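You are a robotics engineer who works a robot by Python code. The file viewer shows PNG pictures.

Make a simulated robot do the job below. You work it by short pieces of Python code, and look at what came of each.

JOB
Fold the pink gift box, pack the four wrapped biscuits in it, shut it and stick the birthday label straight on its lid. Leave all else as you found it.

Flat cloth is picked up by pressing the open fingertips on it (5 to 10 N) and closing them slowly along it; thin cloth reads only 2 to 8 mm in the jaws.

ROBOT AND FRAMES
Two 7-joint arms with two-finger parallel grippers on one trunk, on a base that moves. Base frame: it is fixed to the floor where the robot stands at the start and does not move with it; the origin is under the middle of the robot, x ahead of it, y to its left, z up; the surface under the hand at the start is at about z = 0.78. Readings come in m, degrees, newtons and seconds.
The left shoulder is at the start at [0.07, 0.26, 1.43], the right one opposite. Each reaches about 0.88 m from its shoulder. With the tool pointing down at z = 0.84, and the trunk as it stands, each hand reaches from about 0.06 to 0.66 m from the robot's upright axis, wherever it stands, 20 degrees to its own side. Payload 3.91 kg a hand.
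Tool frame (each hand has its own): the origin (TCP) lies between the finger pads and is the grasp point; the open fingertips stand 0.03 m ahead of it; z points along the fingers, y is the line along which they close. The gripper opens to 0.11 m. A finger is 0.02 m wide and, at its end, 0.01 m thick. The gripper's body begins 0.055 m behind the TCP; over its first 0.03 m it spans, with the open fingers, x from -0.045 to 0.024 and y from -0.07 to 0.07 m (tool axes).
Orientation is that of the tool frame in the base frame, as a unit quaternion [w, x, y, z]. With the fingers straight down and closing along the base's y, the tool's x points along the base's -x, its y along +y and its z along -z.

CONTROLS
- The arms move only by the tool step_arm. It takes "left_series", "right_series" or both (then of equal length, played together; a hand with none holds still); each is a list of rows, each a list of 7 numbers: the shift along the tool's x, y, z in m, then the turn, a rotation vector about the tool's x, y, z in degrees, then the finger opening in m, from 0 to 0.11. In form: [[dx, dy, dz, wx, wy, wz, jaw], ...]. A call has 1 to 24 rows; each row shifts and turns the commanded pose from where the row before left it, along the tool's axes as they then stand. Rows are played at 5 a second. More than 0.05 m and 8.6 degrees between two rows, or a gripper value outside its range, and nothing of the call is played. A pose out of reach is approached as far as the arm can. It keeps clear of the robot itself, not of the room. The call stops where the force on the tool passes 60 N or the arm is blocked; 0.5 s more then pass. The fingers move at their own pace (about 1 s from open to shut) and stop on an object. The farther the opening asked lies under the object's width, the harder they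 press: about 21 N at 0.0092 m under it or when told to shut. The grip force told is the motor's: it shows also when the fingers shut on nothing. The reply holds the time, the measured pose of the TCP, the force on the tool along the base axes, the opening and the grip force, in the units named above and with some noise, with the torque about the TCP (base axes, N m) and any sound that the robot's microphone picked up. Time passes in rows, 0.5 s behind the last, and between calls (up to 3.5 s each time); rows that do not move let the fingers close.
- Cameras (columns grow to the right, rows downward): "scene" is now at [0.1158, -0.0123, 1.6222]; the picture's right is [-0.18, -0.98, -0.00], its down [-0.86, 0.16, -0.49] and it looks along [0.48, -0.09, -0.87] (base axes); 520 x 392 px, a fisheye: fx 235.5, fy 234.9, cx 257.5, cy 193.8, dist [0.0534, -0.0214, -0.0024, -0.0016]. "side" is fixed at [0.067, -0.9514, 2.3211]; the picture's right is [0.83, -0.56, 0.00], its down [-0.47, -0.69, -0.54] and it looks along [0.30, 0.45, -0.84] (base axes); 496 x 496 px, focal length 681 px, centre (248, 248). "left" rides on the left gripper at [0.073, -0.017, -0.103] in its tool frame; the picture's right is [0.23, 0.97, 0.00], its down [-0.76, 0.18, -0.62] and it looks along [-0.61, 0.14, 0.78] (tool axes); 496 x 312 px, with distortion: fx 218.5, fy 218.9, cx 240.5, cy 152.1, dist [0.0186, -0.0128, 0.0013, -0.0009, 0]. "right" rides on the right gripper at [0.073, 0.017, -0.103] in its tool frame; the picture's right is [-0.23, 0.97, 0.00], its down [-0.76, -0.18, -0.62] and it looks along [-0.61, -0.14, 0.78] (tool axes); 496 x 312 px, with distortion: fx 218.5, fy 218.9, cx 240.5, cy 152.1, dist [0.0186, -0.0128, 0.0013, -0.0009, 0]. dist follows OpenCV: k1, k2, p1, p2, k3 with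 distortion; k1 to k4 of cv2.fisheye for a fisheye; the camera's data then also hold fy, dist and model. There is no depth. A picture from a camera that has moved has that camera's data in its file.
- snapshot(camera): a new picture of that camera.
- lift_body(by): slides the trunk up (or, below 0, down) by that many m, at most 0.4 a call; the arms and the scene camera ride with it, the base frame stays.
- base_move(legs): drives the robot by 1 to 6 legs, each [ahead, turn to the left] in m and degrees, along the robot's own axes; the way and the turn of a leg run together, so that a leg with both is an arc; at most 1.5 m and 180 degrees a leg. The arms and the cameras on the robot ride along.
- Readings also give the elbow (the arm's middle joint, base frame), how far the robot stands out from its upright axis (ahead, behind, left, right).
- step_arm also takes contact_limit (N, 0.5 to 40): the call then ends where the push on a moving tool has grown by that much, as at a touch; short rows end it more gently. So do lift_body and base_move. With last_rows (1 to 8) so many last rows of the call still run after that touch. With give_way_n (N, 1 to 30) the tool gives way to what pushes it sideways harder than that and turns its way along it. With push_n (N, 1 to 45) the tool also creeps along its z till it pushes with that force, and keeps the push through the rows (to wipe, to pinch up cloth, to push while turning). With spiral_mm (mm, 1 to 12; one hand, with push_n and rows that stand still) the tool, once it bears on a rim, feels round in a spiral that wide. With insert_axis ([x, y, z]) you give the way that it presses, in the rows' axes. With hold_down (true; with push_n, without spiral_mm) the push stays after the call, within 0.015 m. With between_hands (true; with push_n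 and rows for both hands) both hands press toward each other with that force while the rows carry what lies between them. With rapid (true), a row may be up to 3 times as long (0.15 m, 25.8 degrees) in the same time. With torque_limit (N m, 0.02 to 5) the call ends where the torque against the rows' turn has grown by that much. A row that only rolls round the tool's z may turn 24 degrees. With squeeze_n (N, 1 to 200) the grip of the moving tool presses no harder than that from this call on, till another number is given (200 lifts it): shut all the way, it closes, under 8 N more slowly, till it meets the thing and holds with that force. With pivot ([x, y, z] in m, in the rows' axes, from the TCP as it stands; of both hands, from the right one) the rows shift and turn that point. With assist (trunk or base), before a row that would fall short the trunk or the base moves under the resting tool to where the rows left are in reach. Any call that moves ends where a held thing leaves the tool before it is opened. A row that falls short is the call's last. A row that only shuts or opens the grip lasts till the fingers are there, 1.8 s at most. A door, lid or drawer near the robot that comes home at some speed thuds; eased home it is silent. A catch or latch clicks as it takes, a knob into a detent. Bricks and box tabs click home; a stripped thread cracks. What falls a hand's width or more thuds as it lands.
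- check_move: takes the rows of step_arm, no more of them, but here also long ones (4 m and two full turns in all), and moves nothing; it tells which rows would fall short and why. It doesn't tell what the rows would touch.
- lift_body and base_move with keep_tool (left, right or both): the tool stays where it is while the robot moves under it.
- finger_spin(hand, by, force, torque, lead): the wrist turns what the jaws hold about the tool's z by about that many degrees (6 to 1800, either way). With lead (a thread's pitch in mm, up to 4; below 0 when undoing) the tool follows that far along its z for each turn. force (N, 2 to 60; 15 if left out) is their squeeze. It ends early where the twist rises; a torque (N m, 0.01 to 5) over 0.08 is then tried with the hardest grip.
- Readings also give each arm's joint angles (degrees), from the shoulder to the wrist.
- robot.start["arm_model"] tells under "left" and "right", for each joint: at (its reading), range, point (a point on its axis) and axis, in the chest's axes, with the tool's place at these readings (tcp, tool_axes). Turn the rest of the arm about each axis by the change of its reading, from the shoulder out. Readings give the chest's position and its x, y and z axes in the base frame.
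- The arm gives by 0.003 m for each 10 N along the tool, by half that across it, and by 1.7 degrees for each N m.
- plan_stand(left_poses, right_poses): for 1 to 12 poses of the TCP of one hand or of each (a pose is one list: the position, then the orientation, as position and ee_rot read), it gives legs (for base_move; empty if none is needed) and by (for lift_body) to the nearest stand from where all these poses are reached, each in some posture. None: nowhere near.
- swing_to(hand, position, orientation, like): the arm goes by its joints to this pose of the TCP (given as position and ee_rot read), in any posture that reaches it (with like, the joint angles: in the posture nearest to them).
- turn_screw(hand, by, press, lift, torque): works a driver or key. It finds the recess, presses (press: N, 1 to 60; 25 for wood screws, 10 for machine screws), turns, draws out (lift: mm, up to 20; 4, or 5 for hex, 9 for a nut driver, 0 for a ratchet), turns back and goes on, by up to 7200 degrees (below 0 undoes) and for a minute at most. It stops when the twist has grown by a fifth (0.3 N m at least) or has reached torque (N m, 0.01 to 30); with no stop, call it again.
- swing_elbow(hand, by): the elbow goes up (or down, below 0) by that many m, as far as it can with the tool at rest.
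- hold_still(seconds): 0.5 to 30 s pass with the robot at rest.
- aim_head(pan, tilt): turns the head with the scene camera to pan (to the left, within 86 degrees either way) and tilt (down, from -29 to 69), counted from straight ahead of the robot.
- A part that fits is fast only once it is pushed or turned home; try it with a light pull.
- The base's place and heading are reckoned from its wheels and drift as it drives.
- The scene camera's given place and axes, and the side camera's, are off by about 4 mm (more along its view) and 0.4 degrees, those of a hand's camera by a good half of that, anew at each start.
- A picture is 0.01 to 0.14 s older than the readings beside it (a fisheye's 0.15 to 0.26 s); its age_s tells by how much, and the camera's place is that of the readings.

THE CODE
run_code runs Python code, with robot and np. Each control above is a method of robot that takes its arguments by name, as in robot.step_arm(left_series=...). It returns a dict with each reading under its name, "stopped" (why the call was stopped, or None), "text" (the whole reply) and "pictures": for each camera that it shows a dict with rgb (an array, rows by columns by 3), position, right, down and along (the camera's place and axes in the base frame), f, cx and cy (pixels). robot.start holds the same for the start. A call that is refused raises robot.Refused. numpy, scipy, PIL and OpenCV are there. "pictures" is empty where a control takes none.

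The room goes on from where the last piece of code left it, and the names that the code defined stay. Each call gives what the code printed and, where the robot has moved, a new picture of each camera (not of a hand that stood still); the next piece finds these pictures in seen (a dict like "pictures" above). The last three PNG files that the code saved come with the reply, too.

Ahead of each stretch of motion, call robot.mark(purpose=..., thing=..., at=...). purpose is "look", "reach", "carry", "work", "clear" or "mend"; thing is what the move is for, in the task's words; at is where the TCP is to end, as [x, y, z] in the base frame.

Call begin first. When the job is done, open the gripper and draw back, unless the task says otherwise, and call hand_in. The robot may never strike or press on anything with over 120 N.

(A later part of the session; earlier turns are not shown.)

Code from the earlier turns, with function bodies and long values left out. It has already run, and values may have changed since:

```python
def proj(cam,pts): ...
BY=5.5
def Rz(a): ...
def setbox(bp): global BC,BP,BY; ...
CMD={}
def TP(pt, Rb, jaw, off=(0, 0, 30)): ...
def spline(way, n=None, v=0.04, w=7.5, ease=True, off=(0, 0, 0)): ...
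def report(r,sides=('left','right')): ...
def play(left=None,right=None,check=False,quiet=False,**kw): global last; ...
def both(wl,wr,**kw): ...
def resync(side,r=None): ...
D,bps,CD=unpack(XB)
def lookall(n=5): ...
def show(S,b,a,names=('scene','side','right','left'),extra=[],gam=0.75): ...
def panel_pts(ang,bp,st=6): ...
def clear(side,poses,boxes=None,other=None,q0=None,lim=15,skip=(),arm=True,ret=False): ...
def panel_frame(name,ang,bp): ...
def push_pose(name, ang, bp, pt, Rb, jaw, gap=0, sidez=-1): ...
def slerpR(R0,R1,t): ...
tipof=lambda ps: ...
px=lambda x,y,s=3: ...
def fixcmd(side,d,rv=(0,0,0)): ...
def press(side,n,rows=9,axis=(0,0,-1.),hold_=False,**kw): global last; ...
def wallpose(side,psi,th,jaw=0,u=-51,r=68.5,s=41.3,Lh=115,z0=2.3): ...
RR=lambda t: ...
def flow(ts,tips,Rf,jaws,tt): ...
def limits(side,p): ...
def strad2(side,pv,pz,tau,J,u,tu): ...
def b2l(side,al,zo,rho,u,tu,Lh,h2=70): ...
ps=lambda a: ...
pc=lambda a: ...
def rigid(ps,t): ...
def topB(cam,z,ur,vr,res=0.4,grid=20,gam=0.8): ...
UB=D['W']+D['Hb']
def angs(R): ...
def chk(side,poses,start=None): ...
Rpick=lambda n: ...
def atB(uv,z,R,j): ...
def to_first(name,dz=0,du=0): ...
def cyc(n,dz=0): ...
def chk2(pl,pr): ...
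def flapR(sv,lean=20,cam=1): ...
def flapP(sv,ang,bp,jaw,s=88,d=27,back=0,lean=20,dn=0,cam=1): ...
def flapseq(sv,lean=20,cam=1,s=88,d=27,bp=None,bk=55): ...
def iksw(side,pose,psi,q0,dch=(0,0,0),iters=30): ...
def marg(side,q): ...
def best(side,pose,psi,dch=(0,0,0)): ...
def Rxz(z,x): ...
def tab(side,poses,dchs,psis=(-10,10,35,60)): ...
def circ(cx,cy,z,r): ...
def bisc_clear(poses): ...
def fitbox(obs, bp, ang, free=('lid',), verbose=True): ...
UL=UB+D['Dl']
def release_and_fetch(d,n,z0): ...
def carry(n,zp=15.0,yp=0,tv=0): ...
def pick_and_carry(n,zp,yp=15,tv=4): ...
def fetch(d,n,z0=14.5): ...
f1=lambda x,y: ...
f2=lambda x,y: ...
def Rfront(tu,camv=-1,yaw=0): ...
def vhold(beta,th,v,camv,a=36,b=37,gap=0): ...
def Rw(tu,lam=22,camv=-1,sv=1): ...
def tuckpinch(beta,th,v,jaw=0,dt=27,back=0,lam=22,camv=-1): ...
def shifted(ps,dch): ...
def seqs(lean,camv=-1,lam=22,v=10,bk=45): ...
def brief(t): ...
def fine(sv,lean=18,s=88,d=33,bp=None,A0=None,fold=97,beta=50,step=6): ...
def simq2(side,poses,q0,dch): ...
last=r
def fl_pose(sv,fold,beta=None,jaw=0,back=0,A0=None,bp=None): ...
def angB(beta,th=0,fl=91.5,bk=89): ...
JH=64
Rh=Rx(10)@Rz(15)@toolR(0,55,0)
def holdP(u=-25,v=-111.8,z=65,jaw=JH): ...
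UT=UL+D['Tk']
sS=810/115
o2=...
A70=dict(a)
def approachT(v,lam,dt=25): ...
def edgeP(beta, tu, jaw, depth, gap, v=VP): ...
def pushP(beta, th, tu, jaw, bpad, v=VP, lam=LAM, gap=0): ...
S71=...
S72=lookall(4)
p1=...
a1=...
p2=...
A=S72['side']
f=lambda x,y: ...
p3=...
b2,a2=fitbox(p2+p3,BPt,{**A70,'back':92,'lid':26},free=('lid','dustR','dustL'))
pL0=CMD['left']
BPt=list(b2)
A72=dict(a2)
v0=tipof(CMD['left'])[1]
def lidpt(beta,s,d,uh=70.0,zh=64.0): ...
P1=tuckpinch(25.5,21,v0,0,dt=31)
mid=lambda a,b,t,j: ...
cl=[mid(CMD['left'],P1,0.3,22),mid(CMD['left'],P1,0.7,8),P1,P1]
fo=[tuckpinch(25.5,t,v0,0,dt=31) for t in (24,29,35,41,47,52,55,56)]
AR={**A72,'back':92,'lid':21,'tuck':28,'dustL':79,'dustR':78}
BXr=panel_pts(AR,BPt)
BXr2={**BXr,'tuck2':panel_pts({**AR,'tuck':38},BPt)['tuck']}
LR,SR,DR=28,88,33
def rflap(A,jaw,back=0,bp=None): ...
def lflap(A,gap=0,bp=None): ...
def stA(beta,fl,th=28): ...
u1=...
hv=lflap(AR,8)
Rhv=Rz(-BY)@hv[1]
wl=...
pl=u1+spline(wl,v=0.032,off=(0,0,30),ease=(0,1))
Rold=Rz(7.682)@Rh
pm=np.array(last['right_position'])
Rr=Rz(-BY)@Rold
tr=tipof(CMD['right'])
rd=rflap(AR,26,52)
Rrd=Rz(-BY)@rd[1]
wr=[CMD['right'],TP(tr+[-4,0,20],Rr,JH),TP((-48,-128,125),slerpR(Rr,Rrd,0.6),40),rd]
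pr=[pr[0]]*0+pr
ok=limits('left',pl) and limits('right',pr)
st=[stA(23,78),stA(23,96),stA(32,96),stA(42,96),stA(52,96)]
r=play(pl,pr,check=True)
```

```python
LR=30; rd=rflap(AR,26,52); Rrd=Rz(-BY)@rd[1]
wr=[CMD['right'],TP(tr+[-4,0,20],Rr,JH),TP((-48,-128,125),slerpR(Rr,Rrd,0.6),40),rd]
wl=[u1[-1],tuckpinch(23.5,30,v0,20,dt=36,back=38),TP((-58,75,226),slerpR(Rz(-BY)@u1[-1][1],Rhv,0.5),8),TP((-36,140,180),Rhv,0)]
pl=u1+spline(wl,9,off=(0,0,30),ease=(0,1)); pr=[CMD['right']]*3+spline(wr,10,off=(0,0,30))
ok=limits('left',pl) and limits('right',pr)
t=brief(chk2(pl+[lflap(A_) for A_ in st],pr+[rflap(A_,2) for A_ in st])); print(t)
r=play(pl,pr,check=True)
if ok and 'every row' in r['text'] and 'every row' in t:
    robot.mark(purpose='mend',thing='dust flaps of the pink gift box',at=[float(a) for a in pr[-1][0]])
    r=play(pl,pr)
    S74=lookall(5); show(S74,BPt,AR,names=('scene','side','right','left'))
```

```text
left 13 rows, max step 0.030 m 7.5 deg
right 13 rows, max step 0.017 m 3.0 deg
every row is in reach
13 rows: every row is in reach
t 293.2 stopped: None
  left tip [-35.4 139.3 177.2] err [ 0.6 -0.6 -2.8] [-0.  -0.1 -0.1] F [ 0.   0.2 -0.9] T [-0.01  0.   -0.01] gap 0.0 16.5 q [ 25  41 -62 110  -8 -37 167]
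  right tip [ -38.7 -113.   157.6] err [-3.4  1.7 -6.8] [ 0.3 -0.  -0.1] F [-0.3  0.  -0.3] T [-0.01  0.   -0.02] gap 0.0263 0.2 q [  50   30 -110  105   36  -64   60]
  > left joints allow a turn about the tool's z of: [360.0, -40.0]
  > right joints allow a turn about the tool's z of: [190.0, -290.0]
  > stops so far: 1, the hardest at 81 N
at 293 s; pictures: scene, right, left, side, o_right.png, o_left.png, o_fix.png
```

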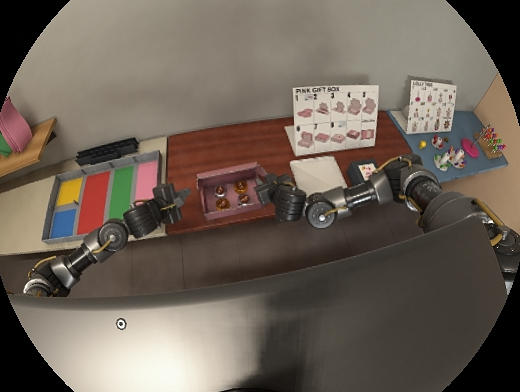

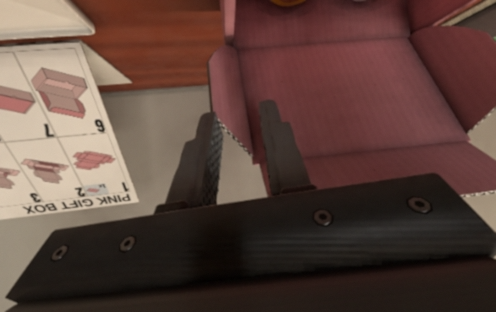

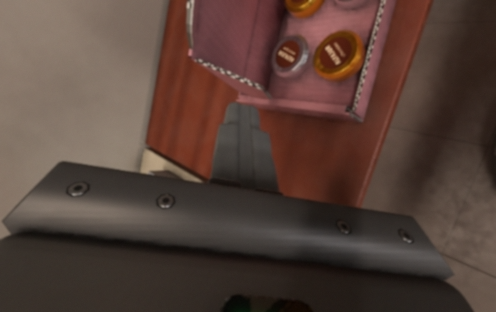

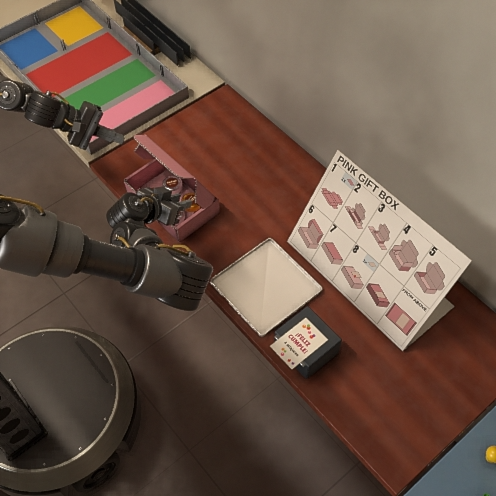

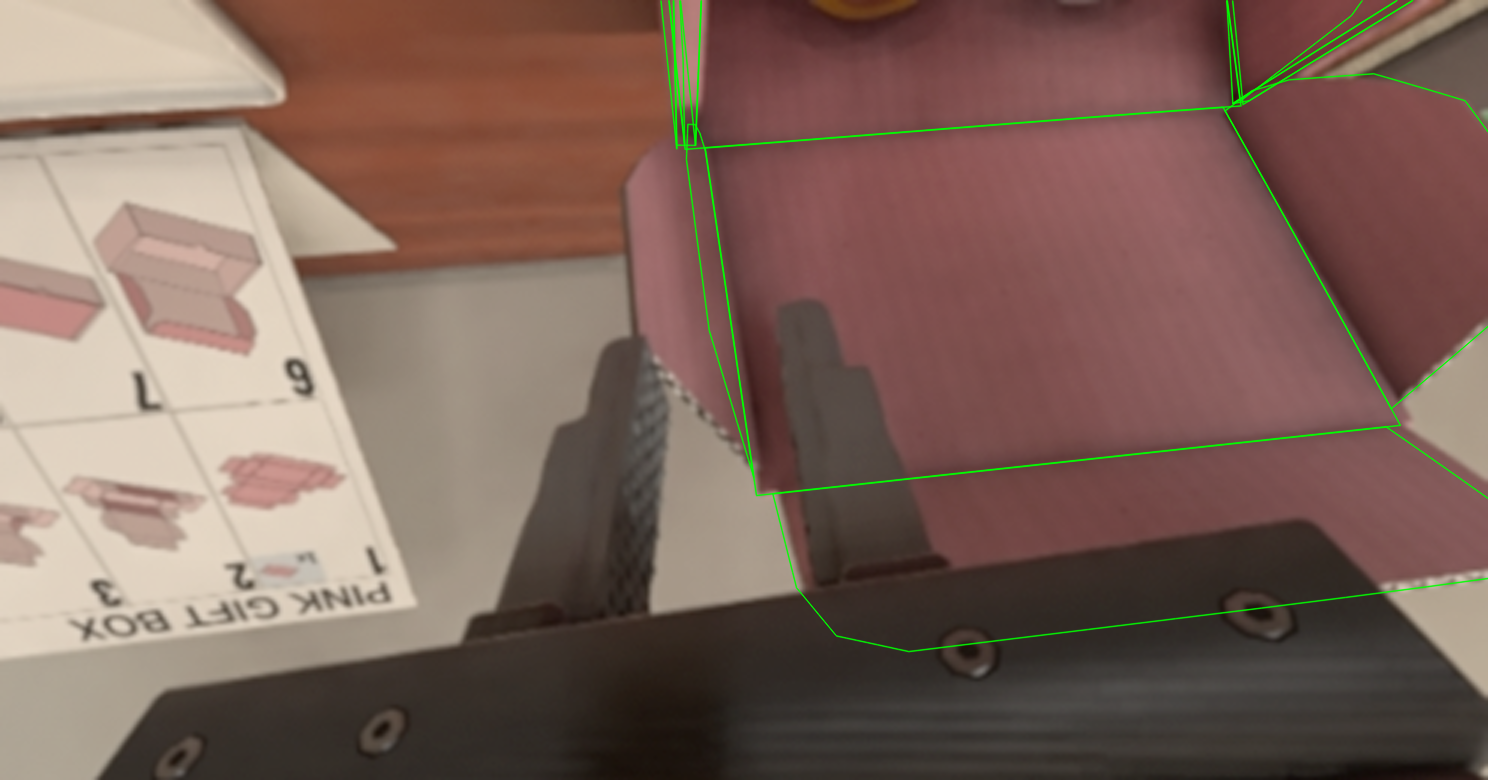

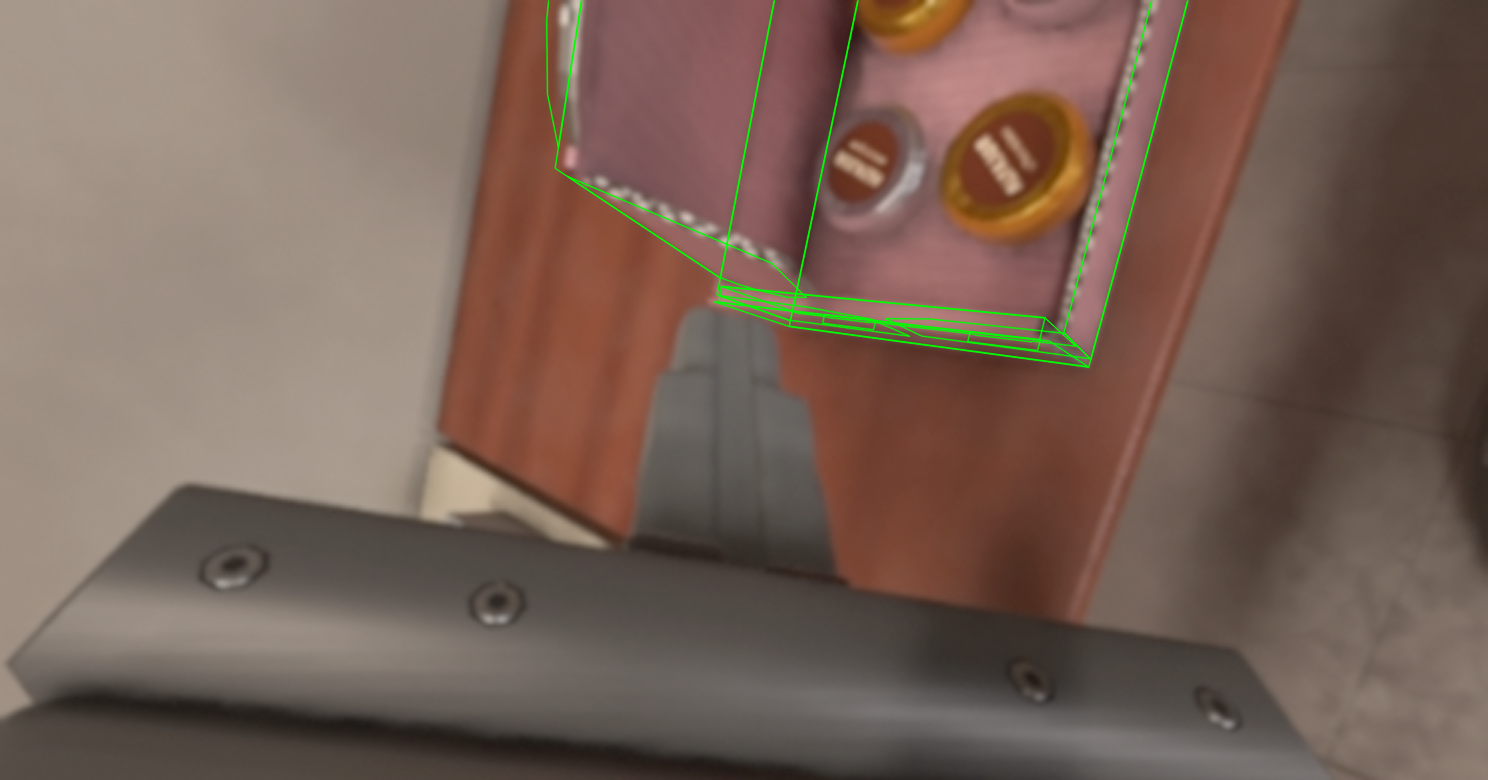

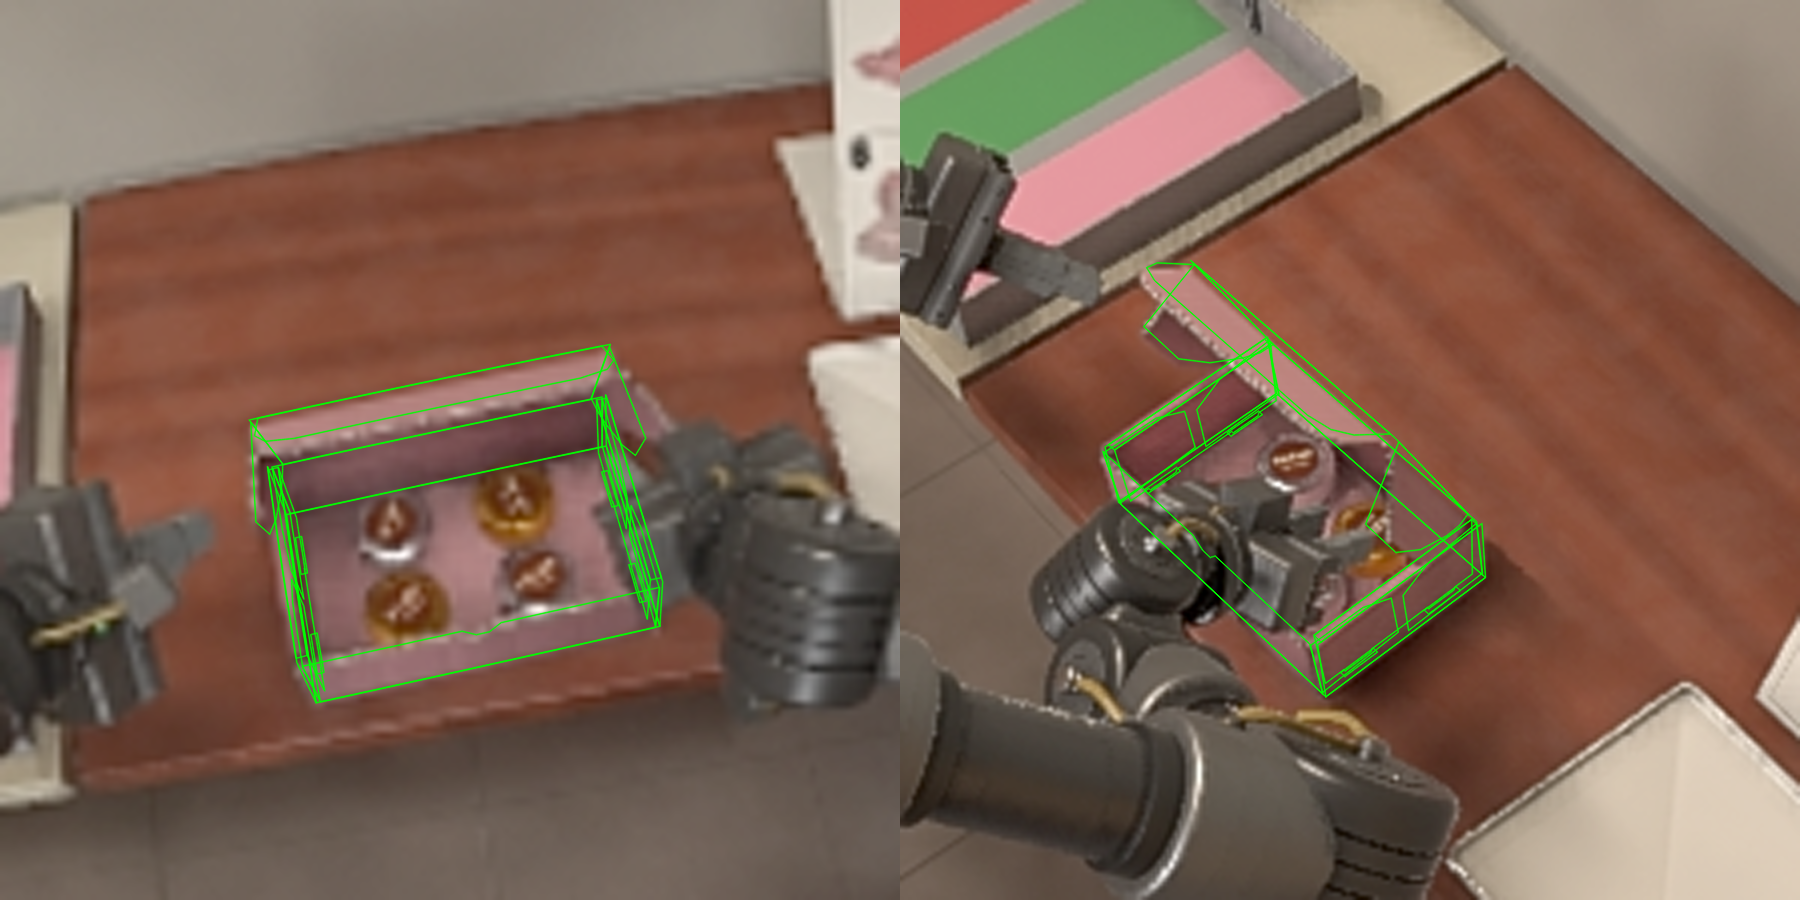

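```python
A=S74['right']
q1=[(A,'dustR',(195,-D['Df']),px(625,190)),(A,'dustR',(D['d1'],-D['Df']),px(640,345)),(A,'lid',(UB,-102.5,1.5),px(708,148)),(A,'lid',(UB,102.5,1.5),px(1226,108)),(A,'lid',(UL,102.5,1.5),px(1410,418)),(A,'lid',(UL,-102.5,1.5),px(760,490))]
A=S74['left']
q2=[(A,'dustL',(D['d1'],D['Df']),px(778,258)),(A,'dustL',(D['d0'],102.5),px(578,177)),(A,None,(-76.3,110,63),px(1066,335)),(A,None,(-73.5,112,0),px(1090,365))]
A=S74['side']; cS=proj(A,np.array(BPt[:3])+[0.05,0,0.06]); x0,y0=[int(np.clip(v-112,0,m-224)) for v,m in zip(cS,A['rgb'].shape[1::-1])]; f=lambda x,y:px(x-900,y,900/224)+[x0,y0]
q3=[(A,'dustL',(D['d1'],D['Df']),f(1142,332))]
b,a=fitbox(q1+q2+q3,BPt,{**AR,'dustR':60},free=('lid','dustR','dustL'))
for th in (28,32,36):
    Rp,oo,_=panel_frame('tuck',{**a,'tuck':th},b); print(th,np.round(proj(S74['right'],np.array([Rp@np.array([UT,v,0])/1000+oo for v in (30,60)]))*3))
print(a['lid']+2); show(S74,b,{**a,'tuck':32},names=('side','right','left'))
```

```text
[0.5355 0.1211 0.7815 9.8161] {'lid': 22.2, 'dustR': 57.3, 'dustL': 81.2} res [[0.1, -1.0], [-0.2, 0.3], [-0.1, -0.1], [0.0, -0.6], [0.3, 0.1], [-0.3, -0.1], [0.4, 0.1], [-0.8, 0.6], [-0.5, -0.5], [0.2, -0.1], [0.5, -0.4]]
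28 [[1342.  590.]
 [1457.  575.]]
32 [[1350.  578.]
 [1467.  564.]]
36 [[1358.  565.]
 [1476.  551.]]
24.172468337556186
at 293 s; pictures: o_right.png, o_left.png, o_fix.png
```

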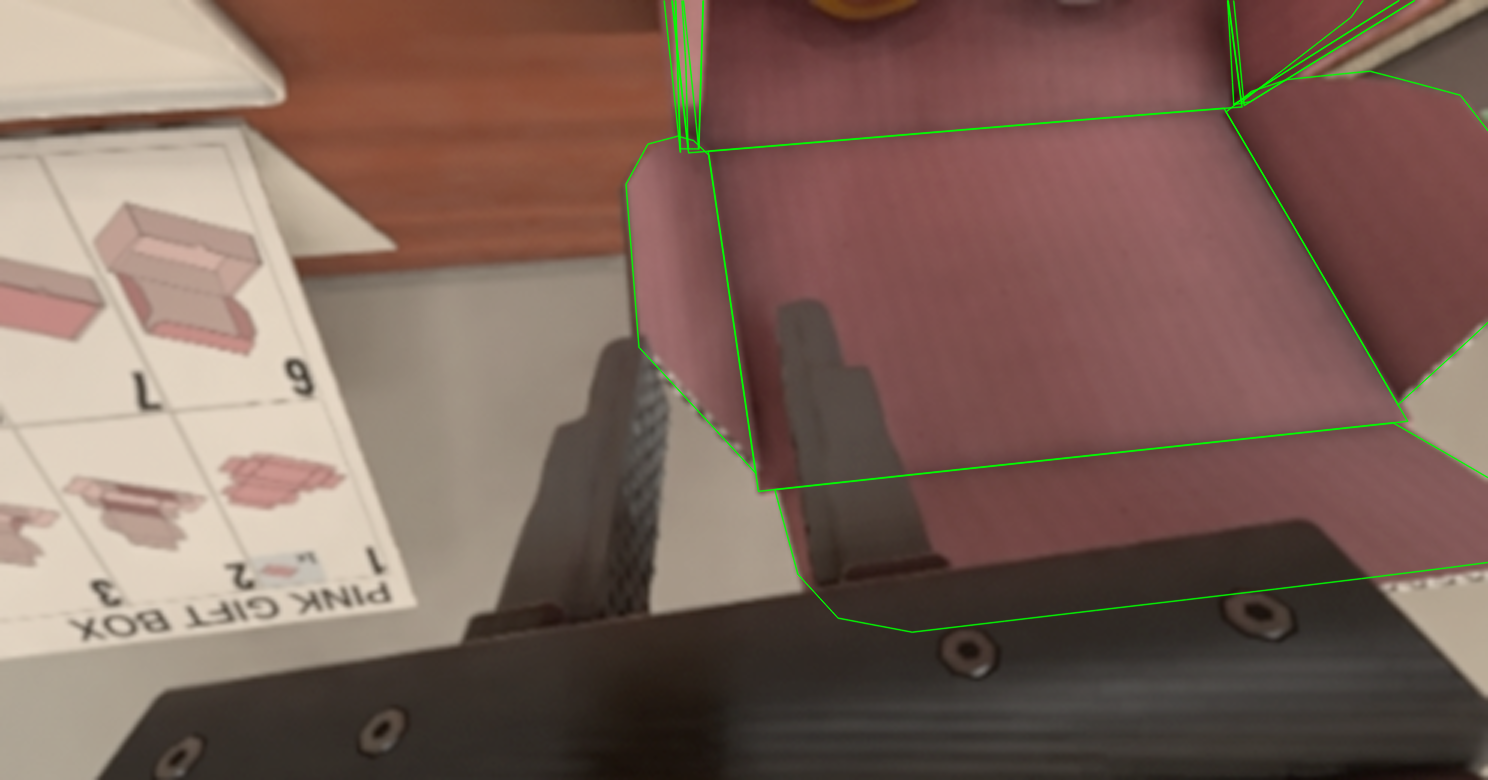

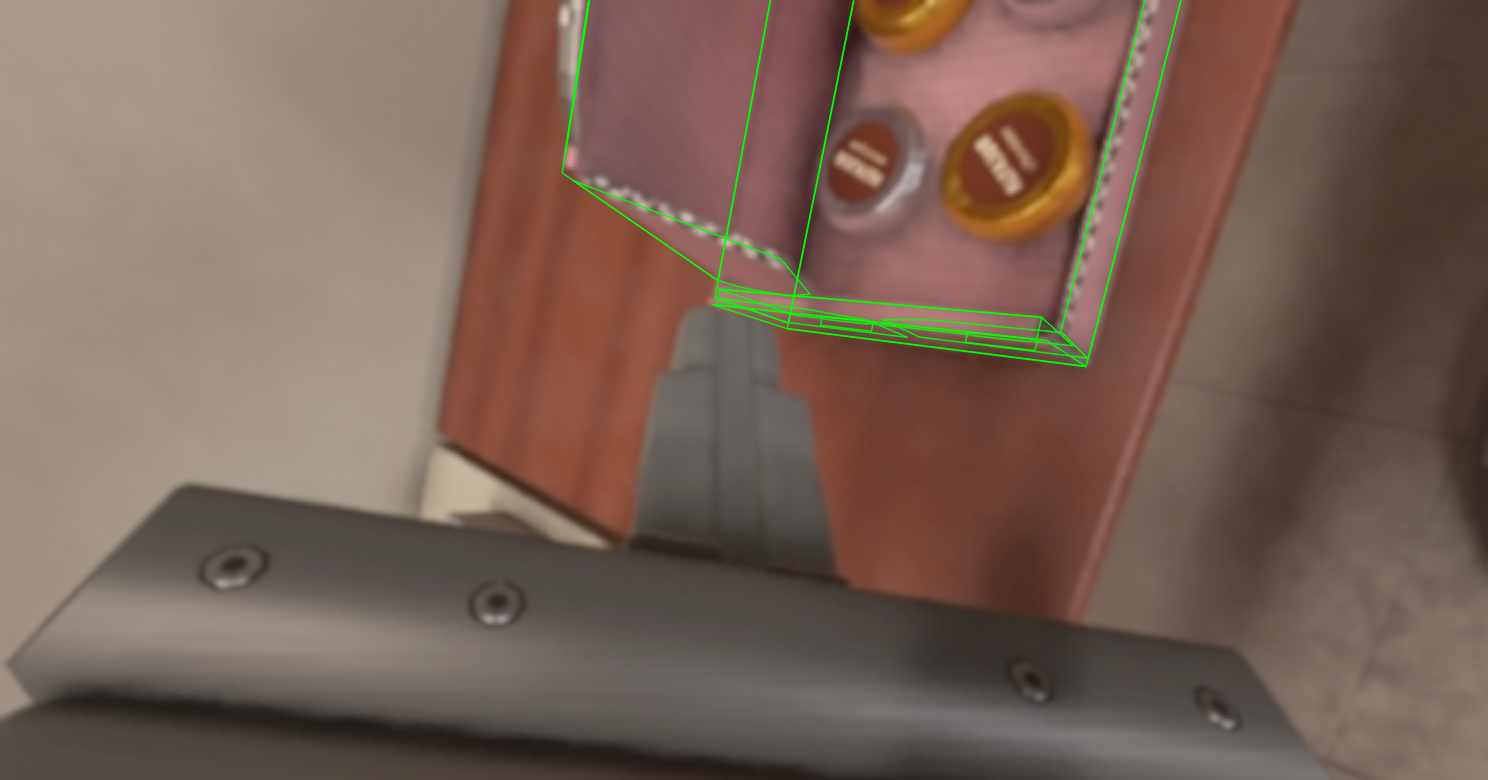

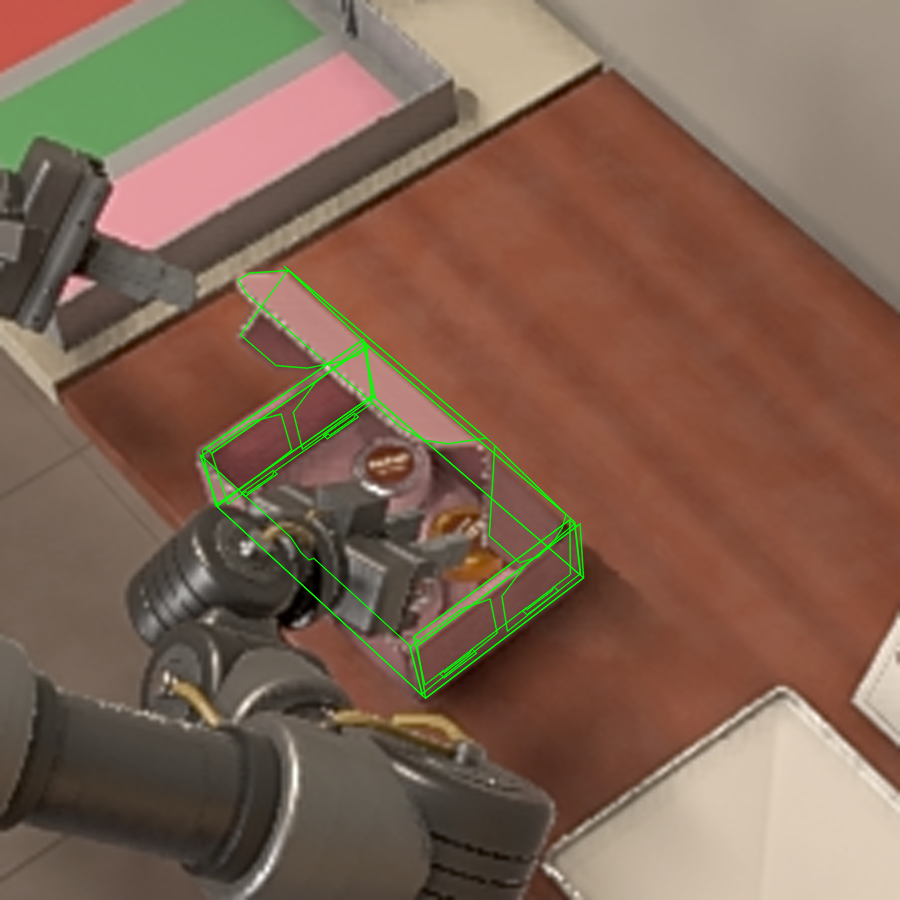

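```python
fixcmd('right',(-3.2,1.5,-6.5)); fixcmd('left',(0.3,-0.3,-2.0))
BPt=list(b); setbox(BPt); AR={**a,'tuck':30}; BXr=panel_pts(AR,BPt); ARg={**AR,'dustR':60}
wr=[rflap(ARg,28,52),rflap(ARg,26,28),rflap(ARg,20,0)]
wl=[lflap(AR,11)[:2]+(0.0,),lflap(AR,3)]
t_=tipof(wl[0]); wl[0]=TP(t_+[-12,0,12],Rz(-BY)@wl[0][1],0)
pl,pr=both(wl,wr,v=0.02,off=(0,0,30))
ok=limits('left',pl) and limits('right',pr)
clear('left',pl,BXr,other=pr,lim=14,arm=False);clear('right',pr,BXr,other=pl,lim=14,arm=False)
def stA(beta,fl,fr,th=30): return {**AR,'lid':beta-2,'dustL':fl,'dustR':fr,'tuck':th}
st=[stA(21,88,75),stA(20,96,96),stA(32,96,96),stA(42,96,96),stA(52,96,96)]
t=brief(chk2(pl+[lflap(A_) for A_ in st],pr+[rflap(A_,2) for A_ in st])); print(t)
r=play(pl,pr,check=True)
if ok and 'every row' in r['text'] and 'every row' in t:
    robot.mark(purpose='mend',thing='dust flaps of the pink gift box',at=[float(a) for a in pr[-1][0]])
    r=play(pl,pr)
    S75=lookall(4); show(S75,BPt,AR,names=('scene','side','right','left'))
```

```text
left 7 rows, max step 0.012 m 0.4 deg
right 7 rows, max step 0.021 m 8.0 deg
left 7 rows; near: f+/dustL 4@6, f-/dustL 5@6, F+/dustL 11@6, F-/dustL 13@6
right 7 rows; near: f-/dustR 7@6, F-/dustR 7@6, f+/dustR 12@6, F+/dustR 13@6
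every row is in reach
7 rows: every row is in reach
t 295.1 stopped: None
  left tip [  4.5 121.9 131.4] err [ 1.3 -0.5 -1.8] [ 0.2  0.2 -0.2] F [-0.3  0.2 -0.1] T [-0.01  0.    0.02] gap 0.0 16.9 q [ 25  33 -60  95  -6 -30 160]
  right tip [   8.3 -120.3  131.7] err [ 0.6 -1.4 -1.4] [ 0.  -0.2  0.1] F [0.1 0.1 0. ] T [ 0.   -0.04  0.01] gap 0.0202 0.0 q [  55   32 -110   94   14  -44   65]
  > left joints allow a turn about the tool's z of: [360.0, -60.0]
  > right joints allow a turn about the tool's z of: [190.0, -260.0]
  > stops so far: 1, the hardest at 81 N
at 295 s; pictures: scene, right, left, side, o_right.png, o_left.png, o_fix.png
```

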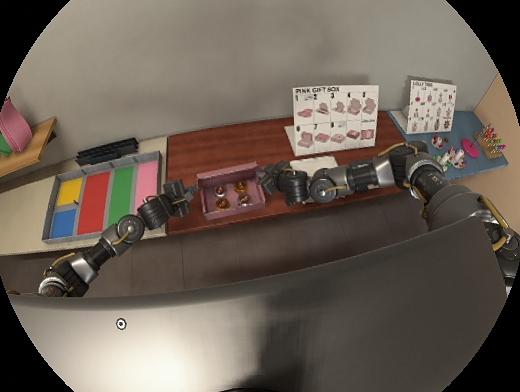

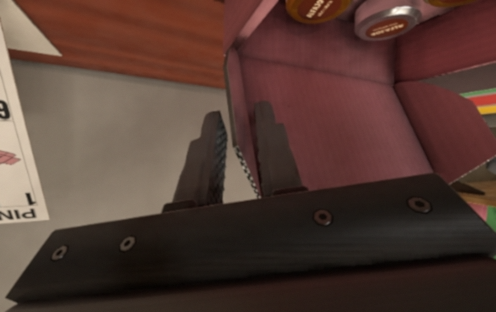

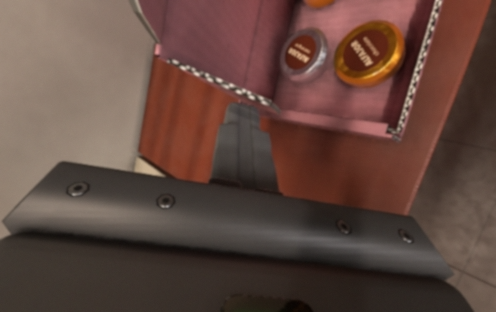

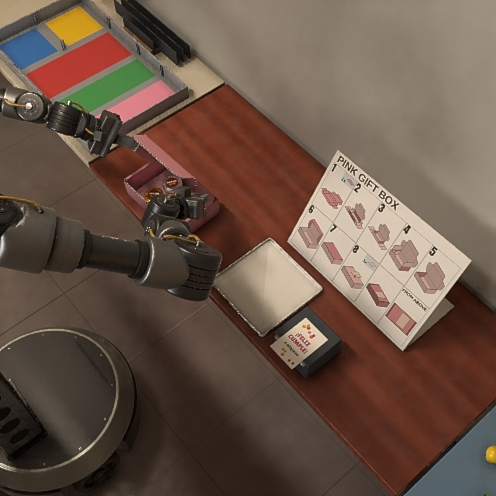

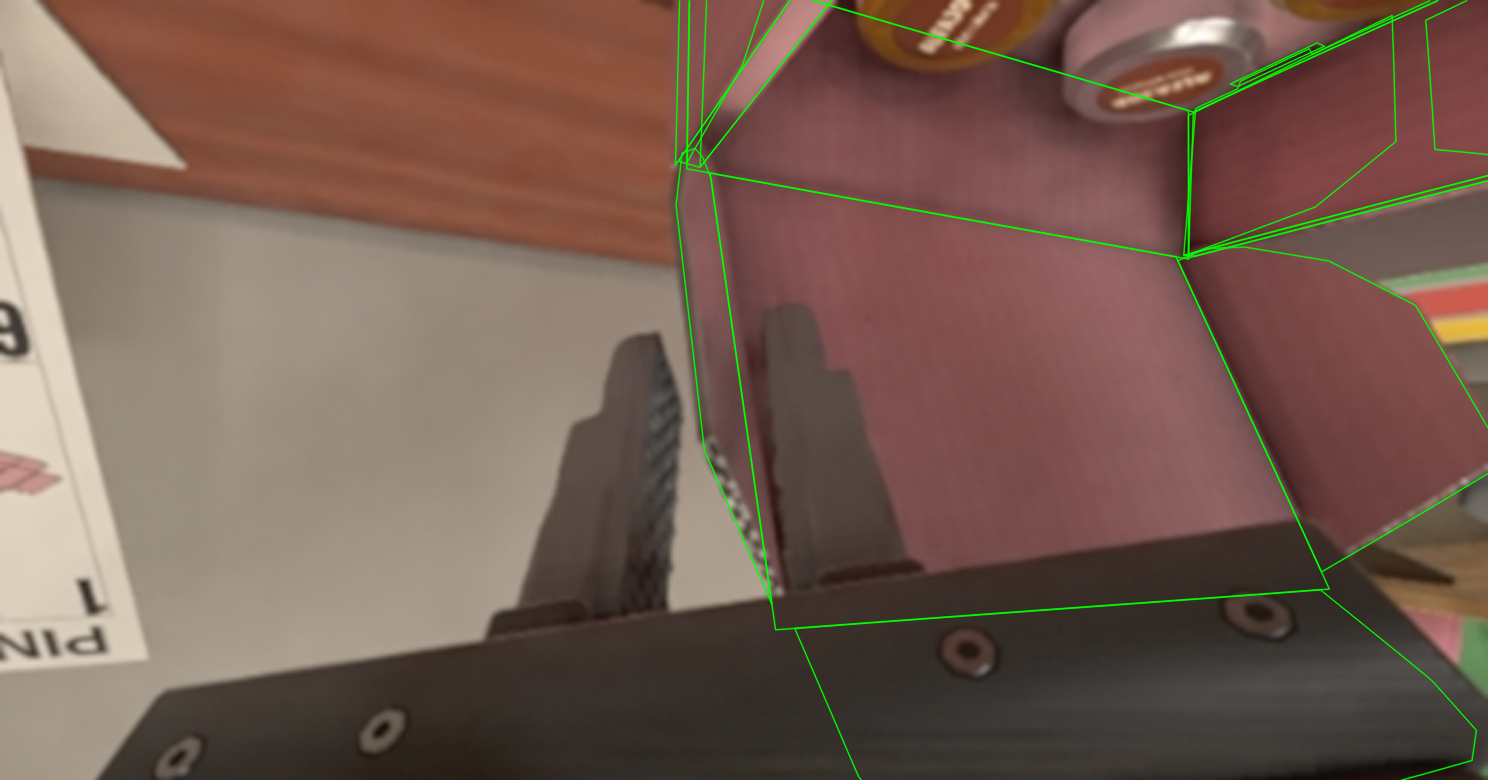

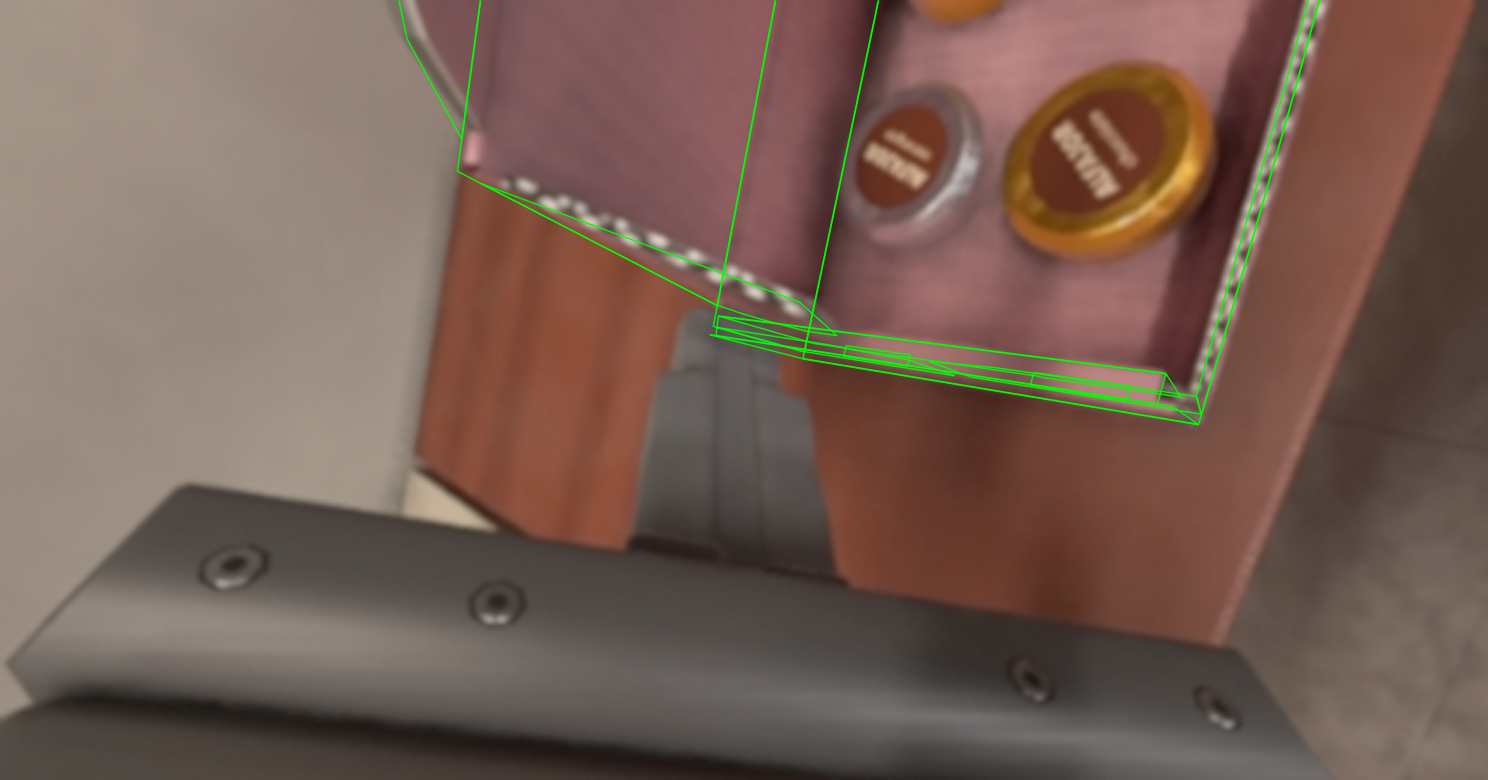

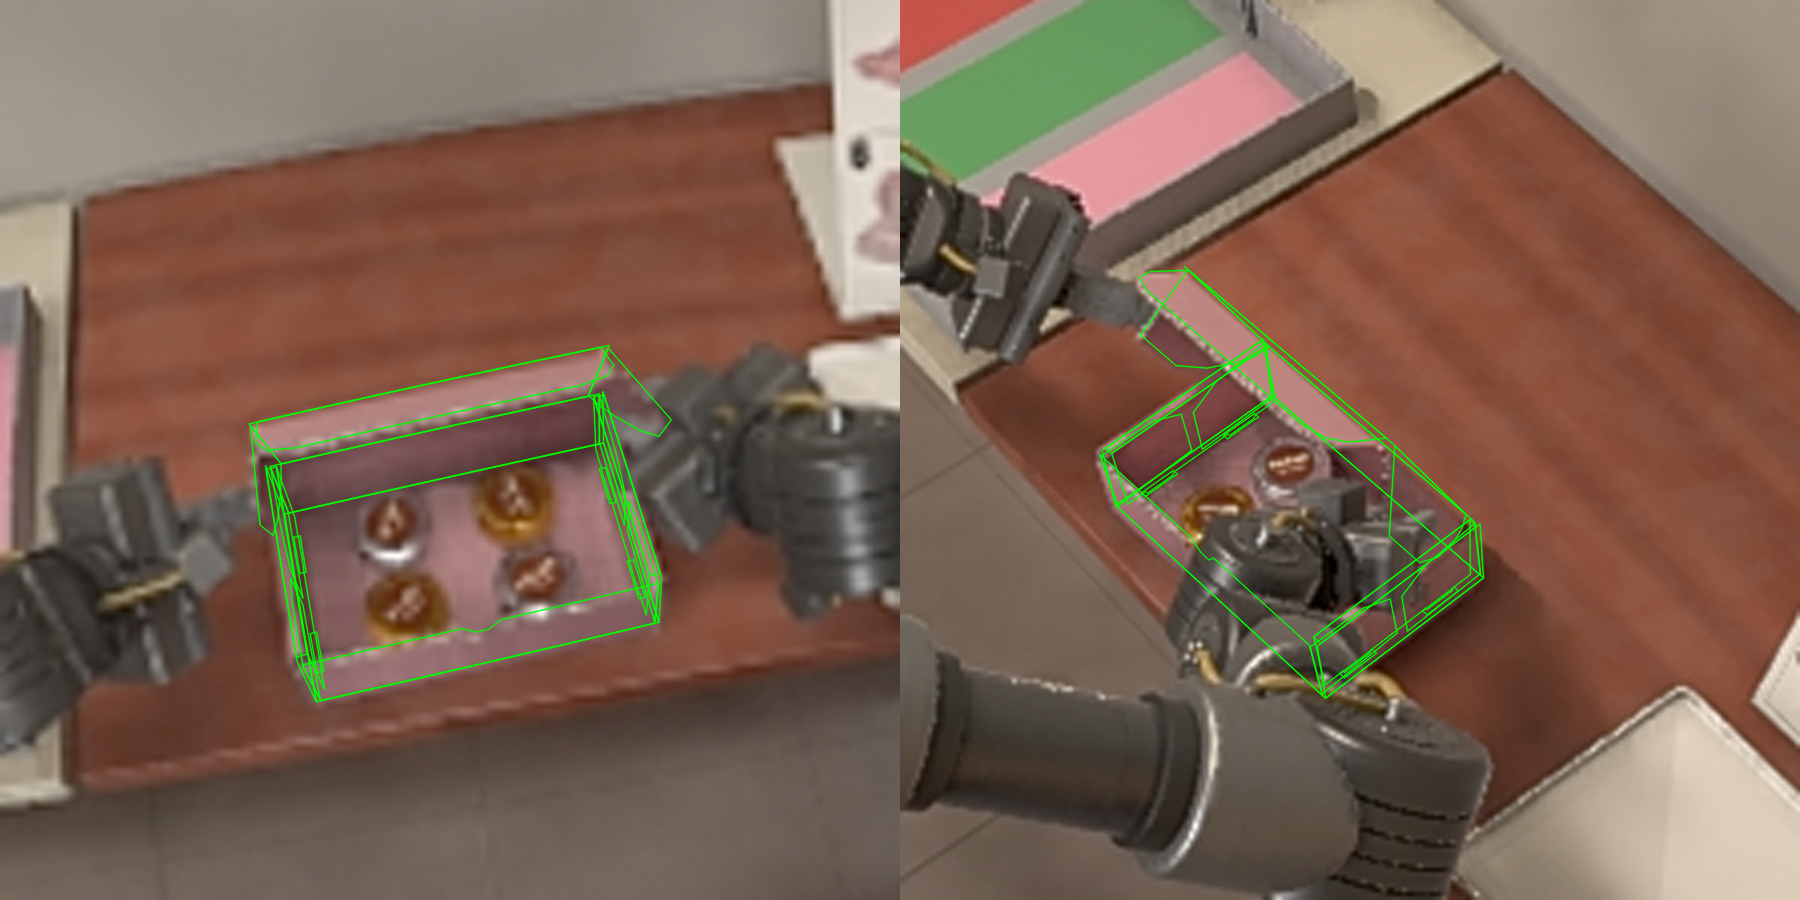

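```python
import inspect
S76=lookall(4); show(S76,BPt,AR)
```

```text
at 295 s; pictures: o_right.png, o_left.png, o_fix.png
```

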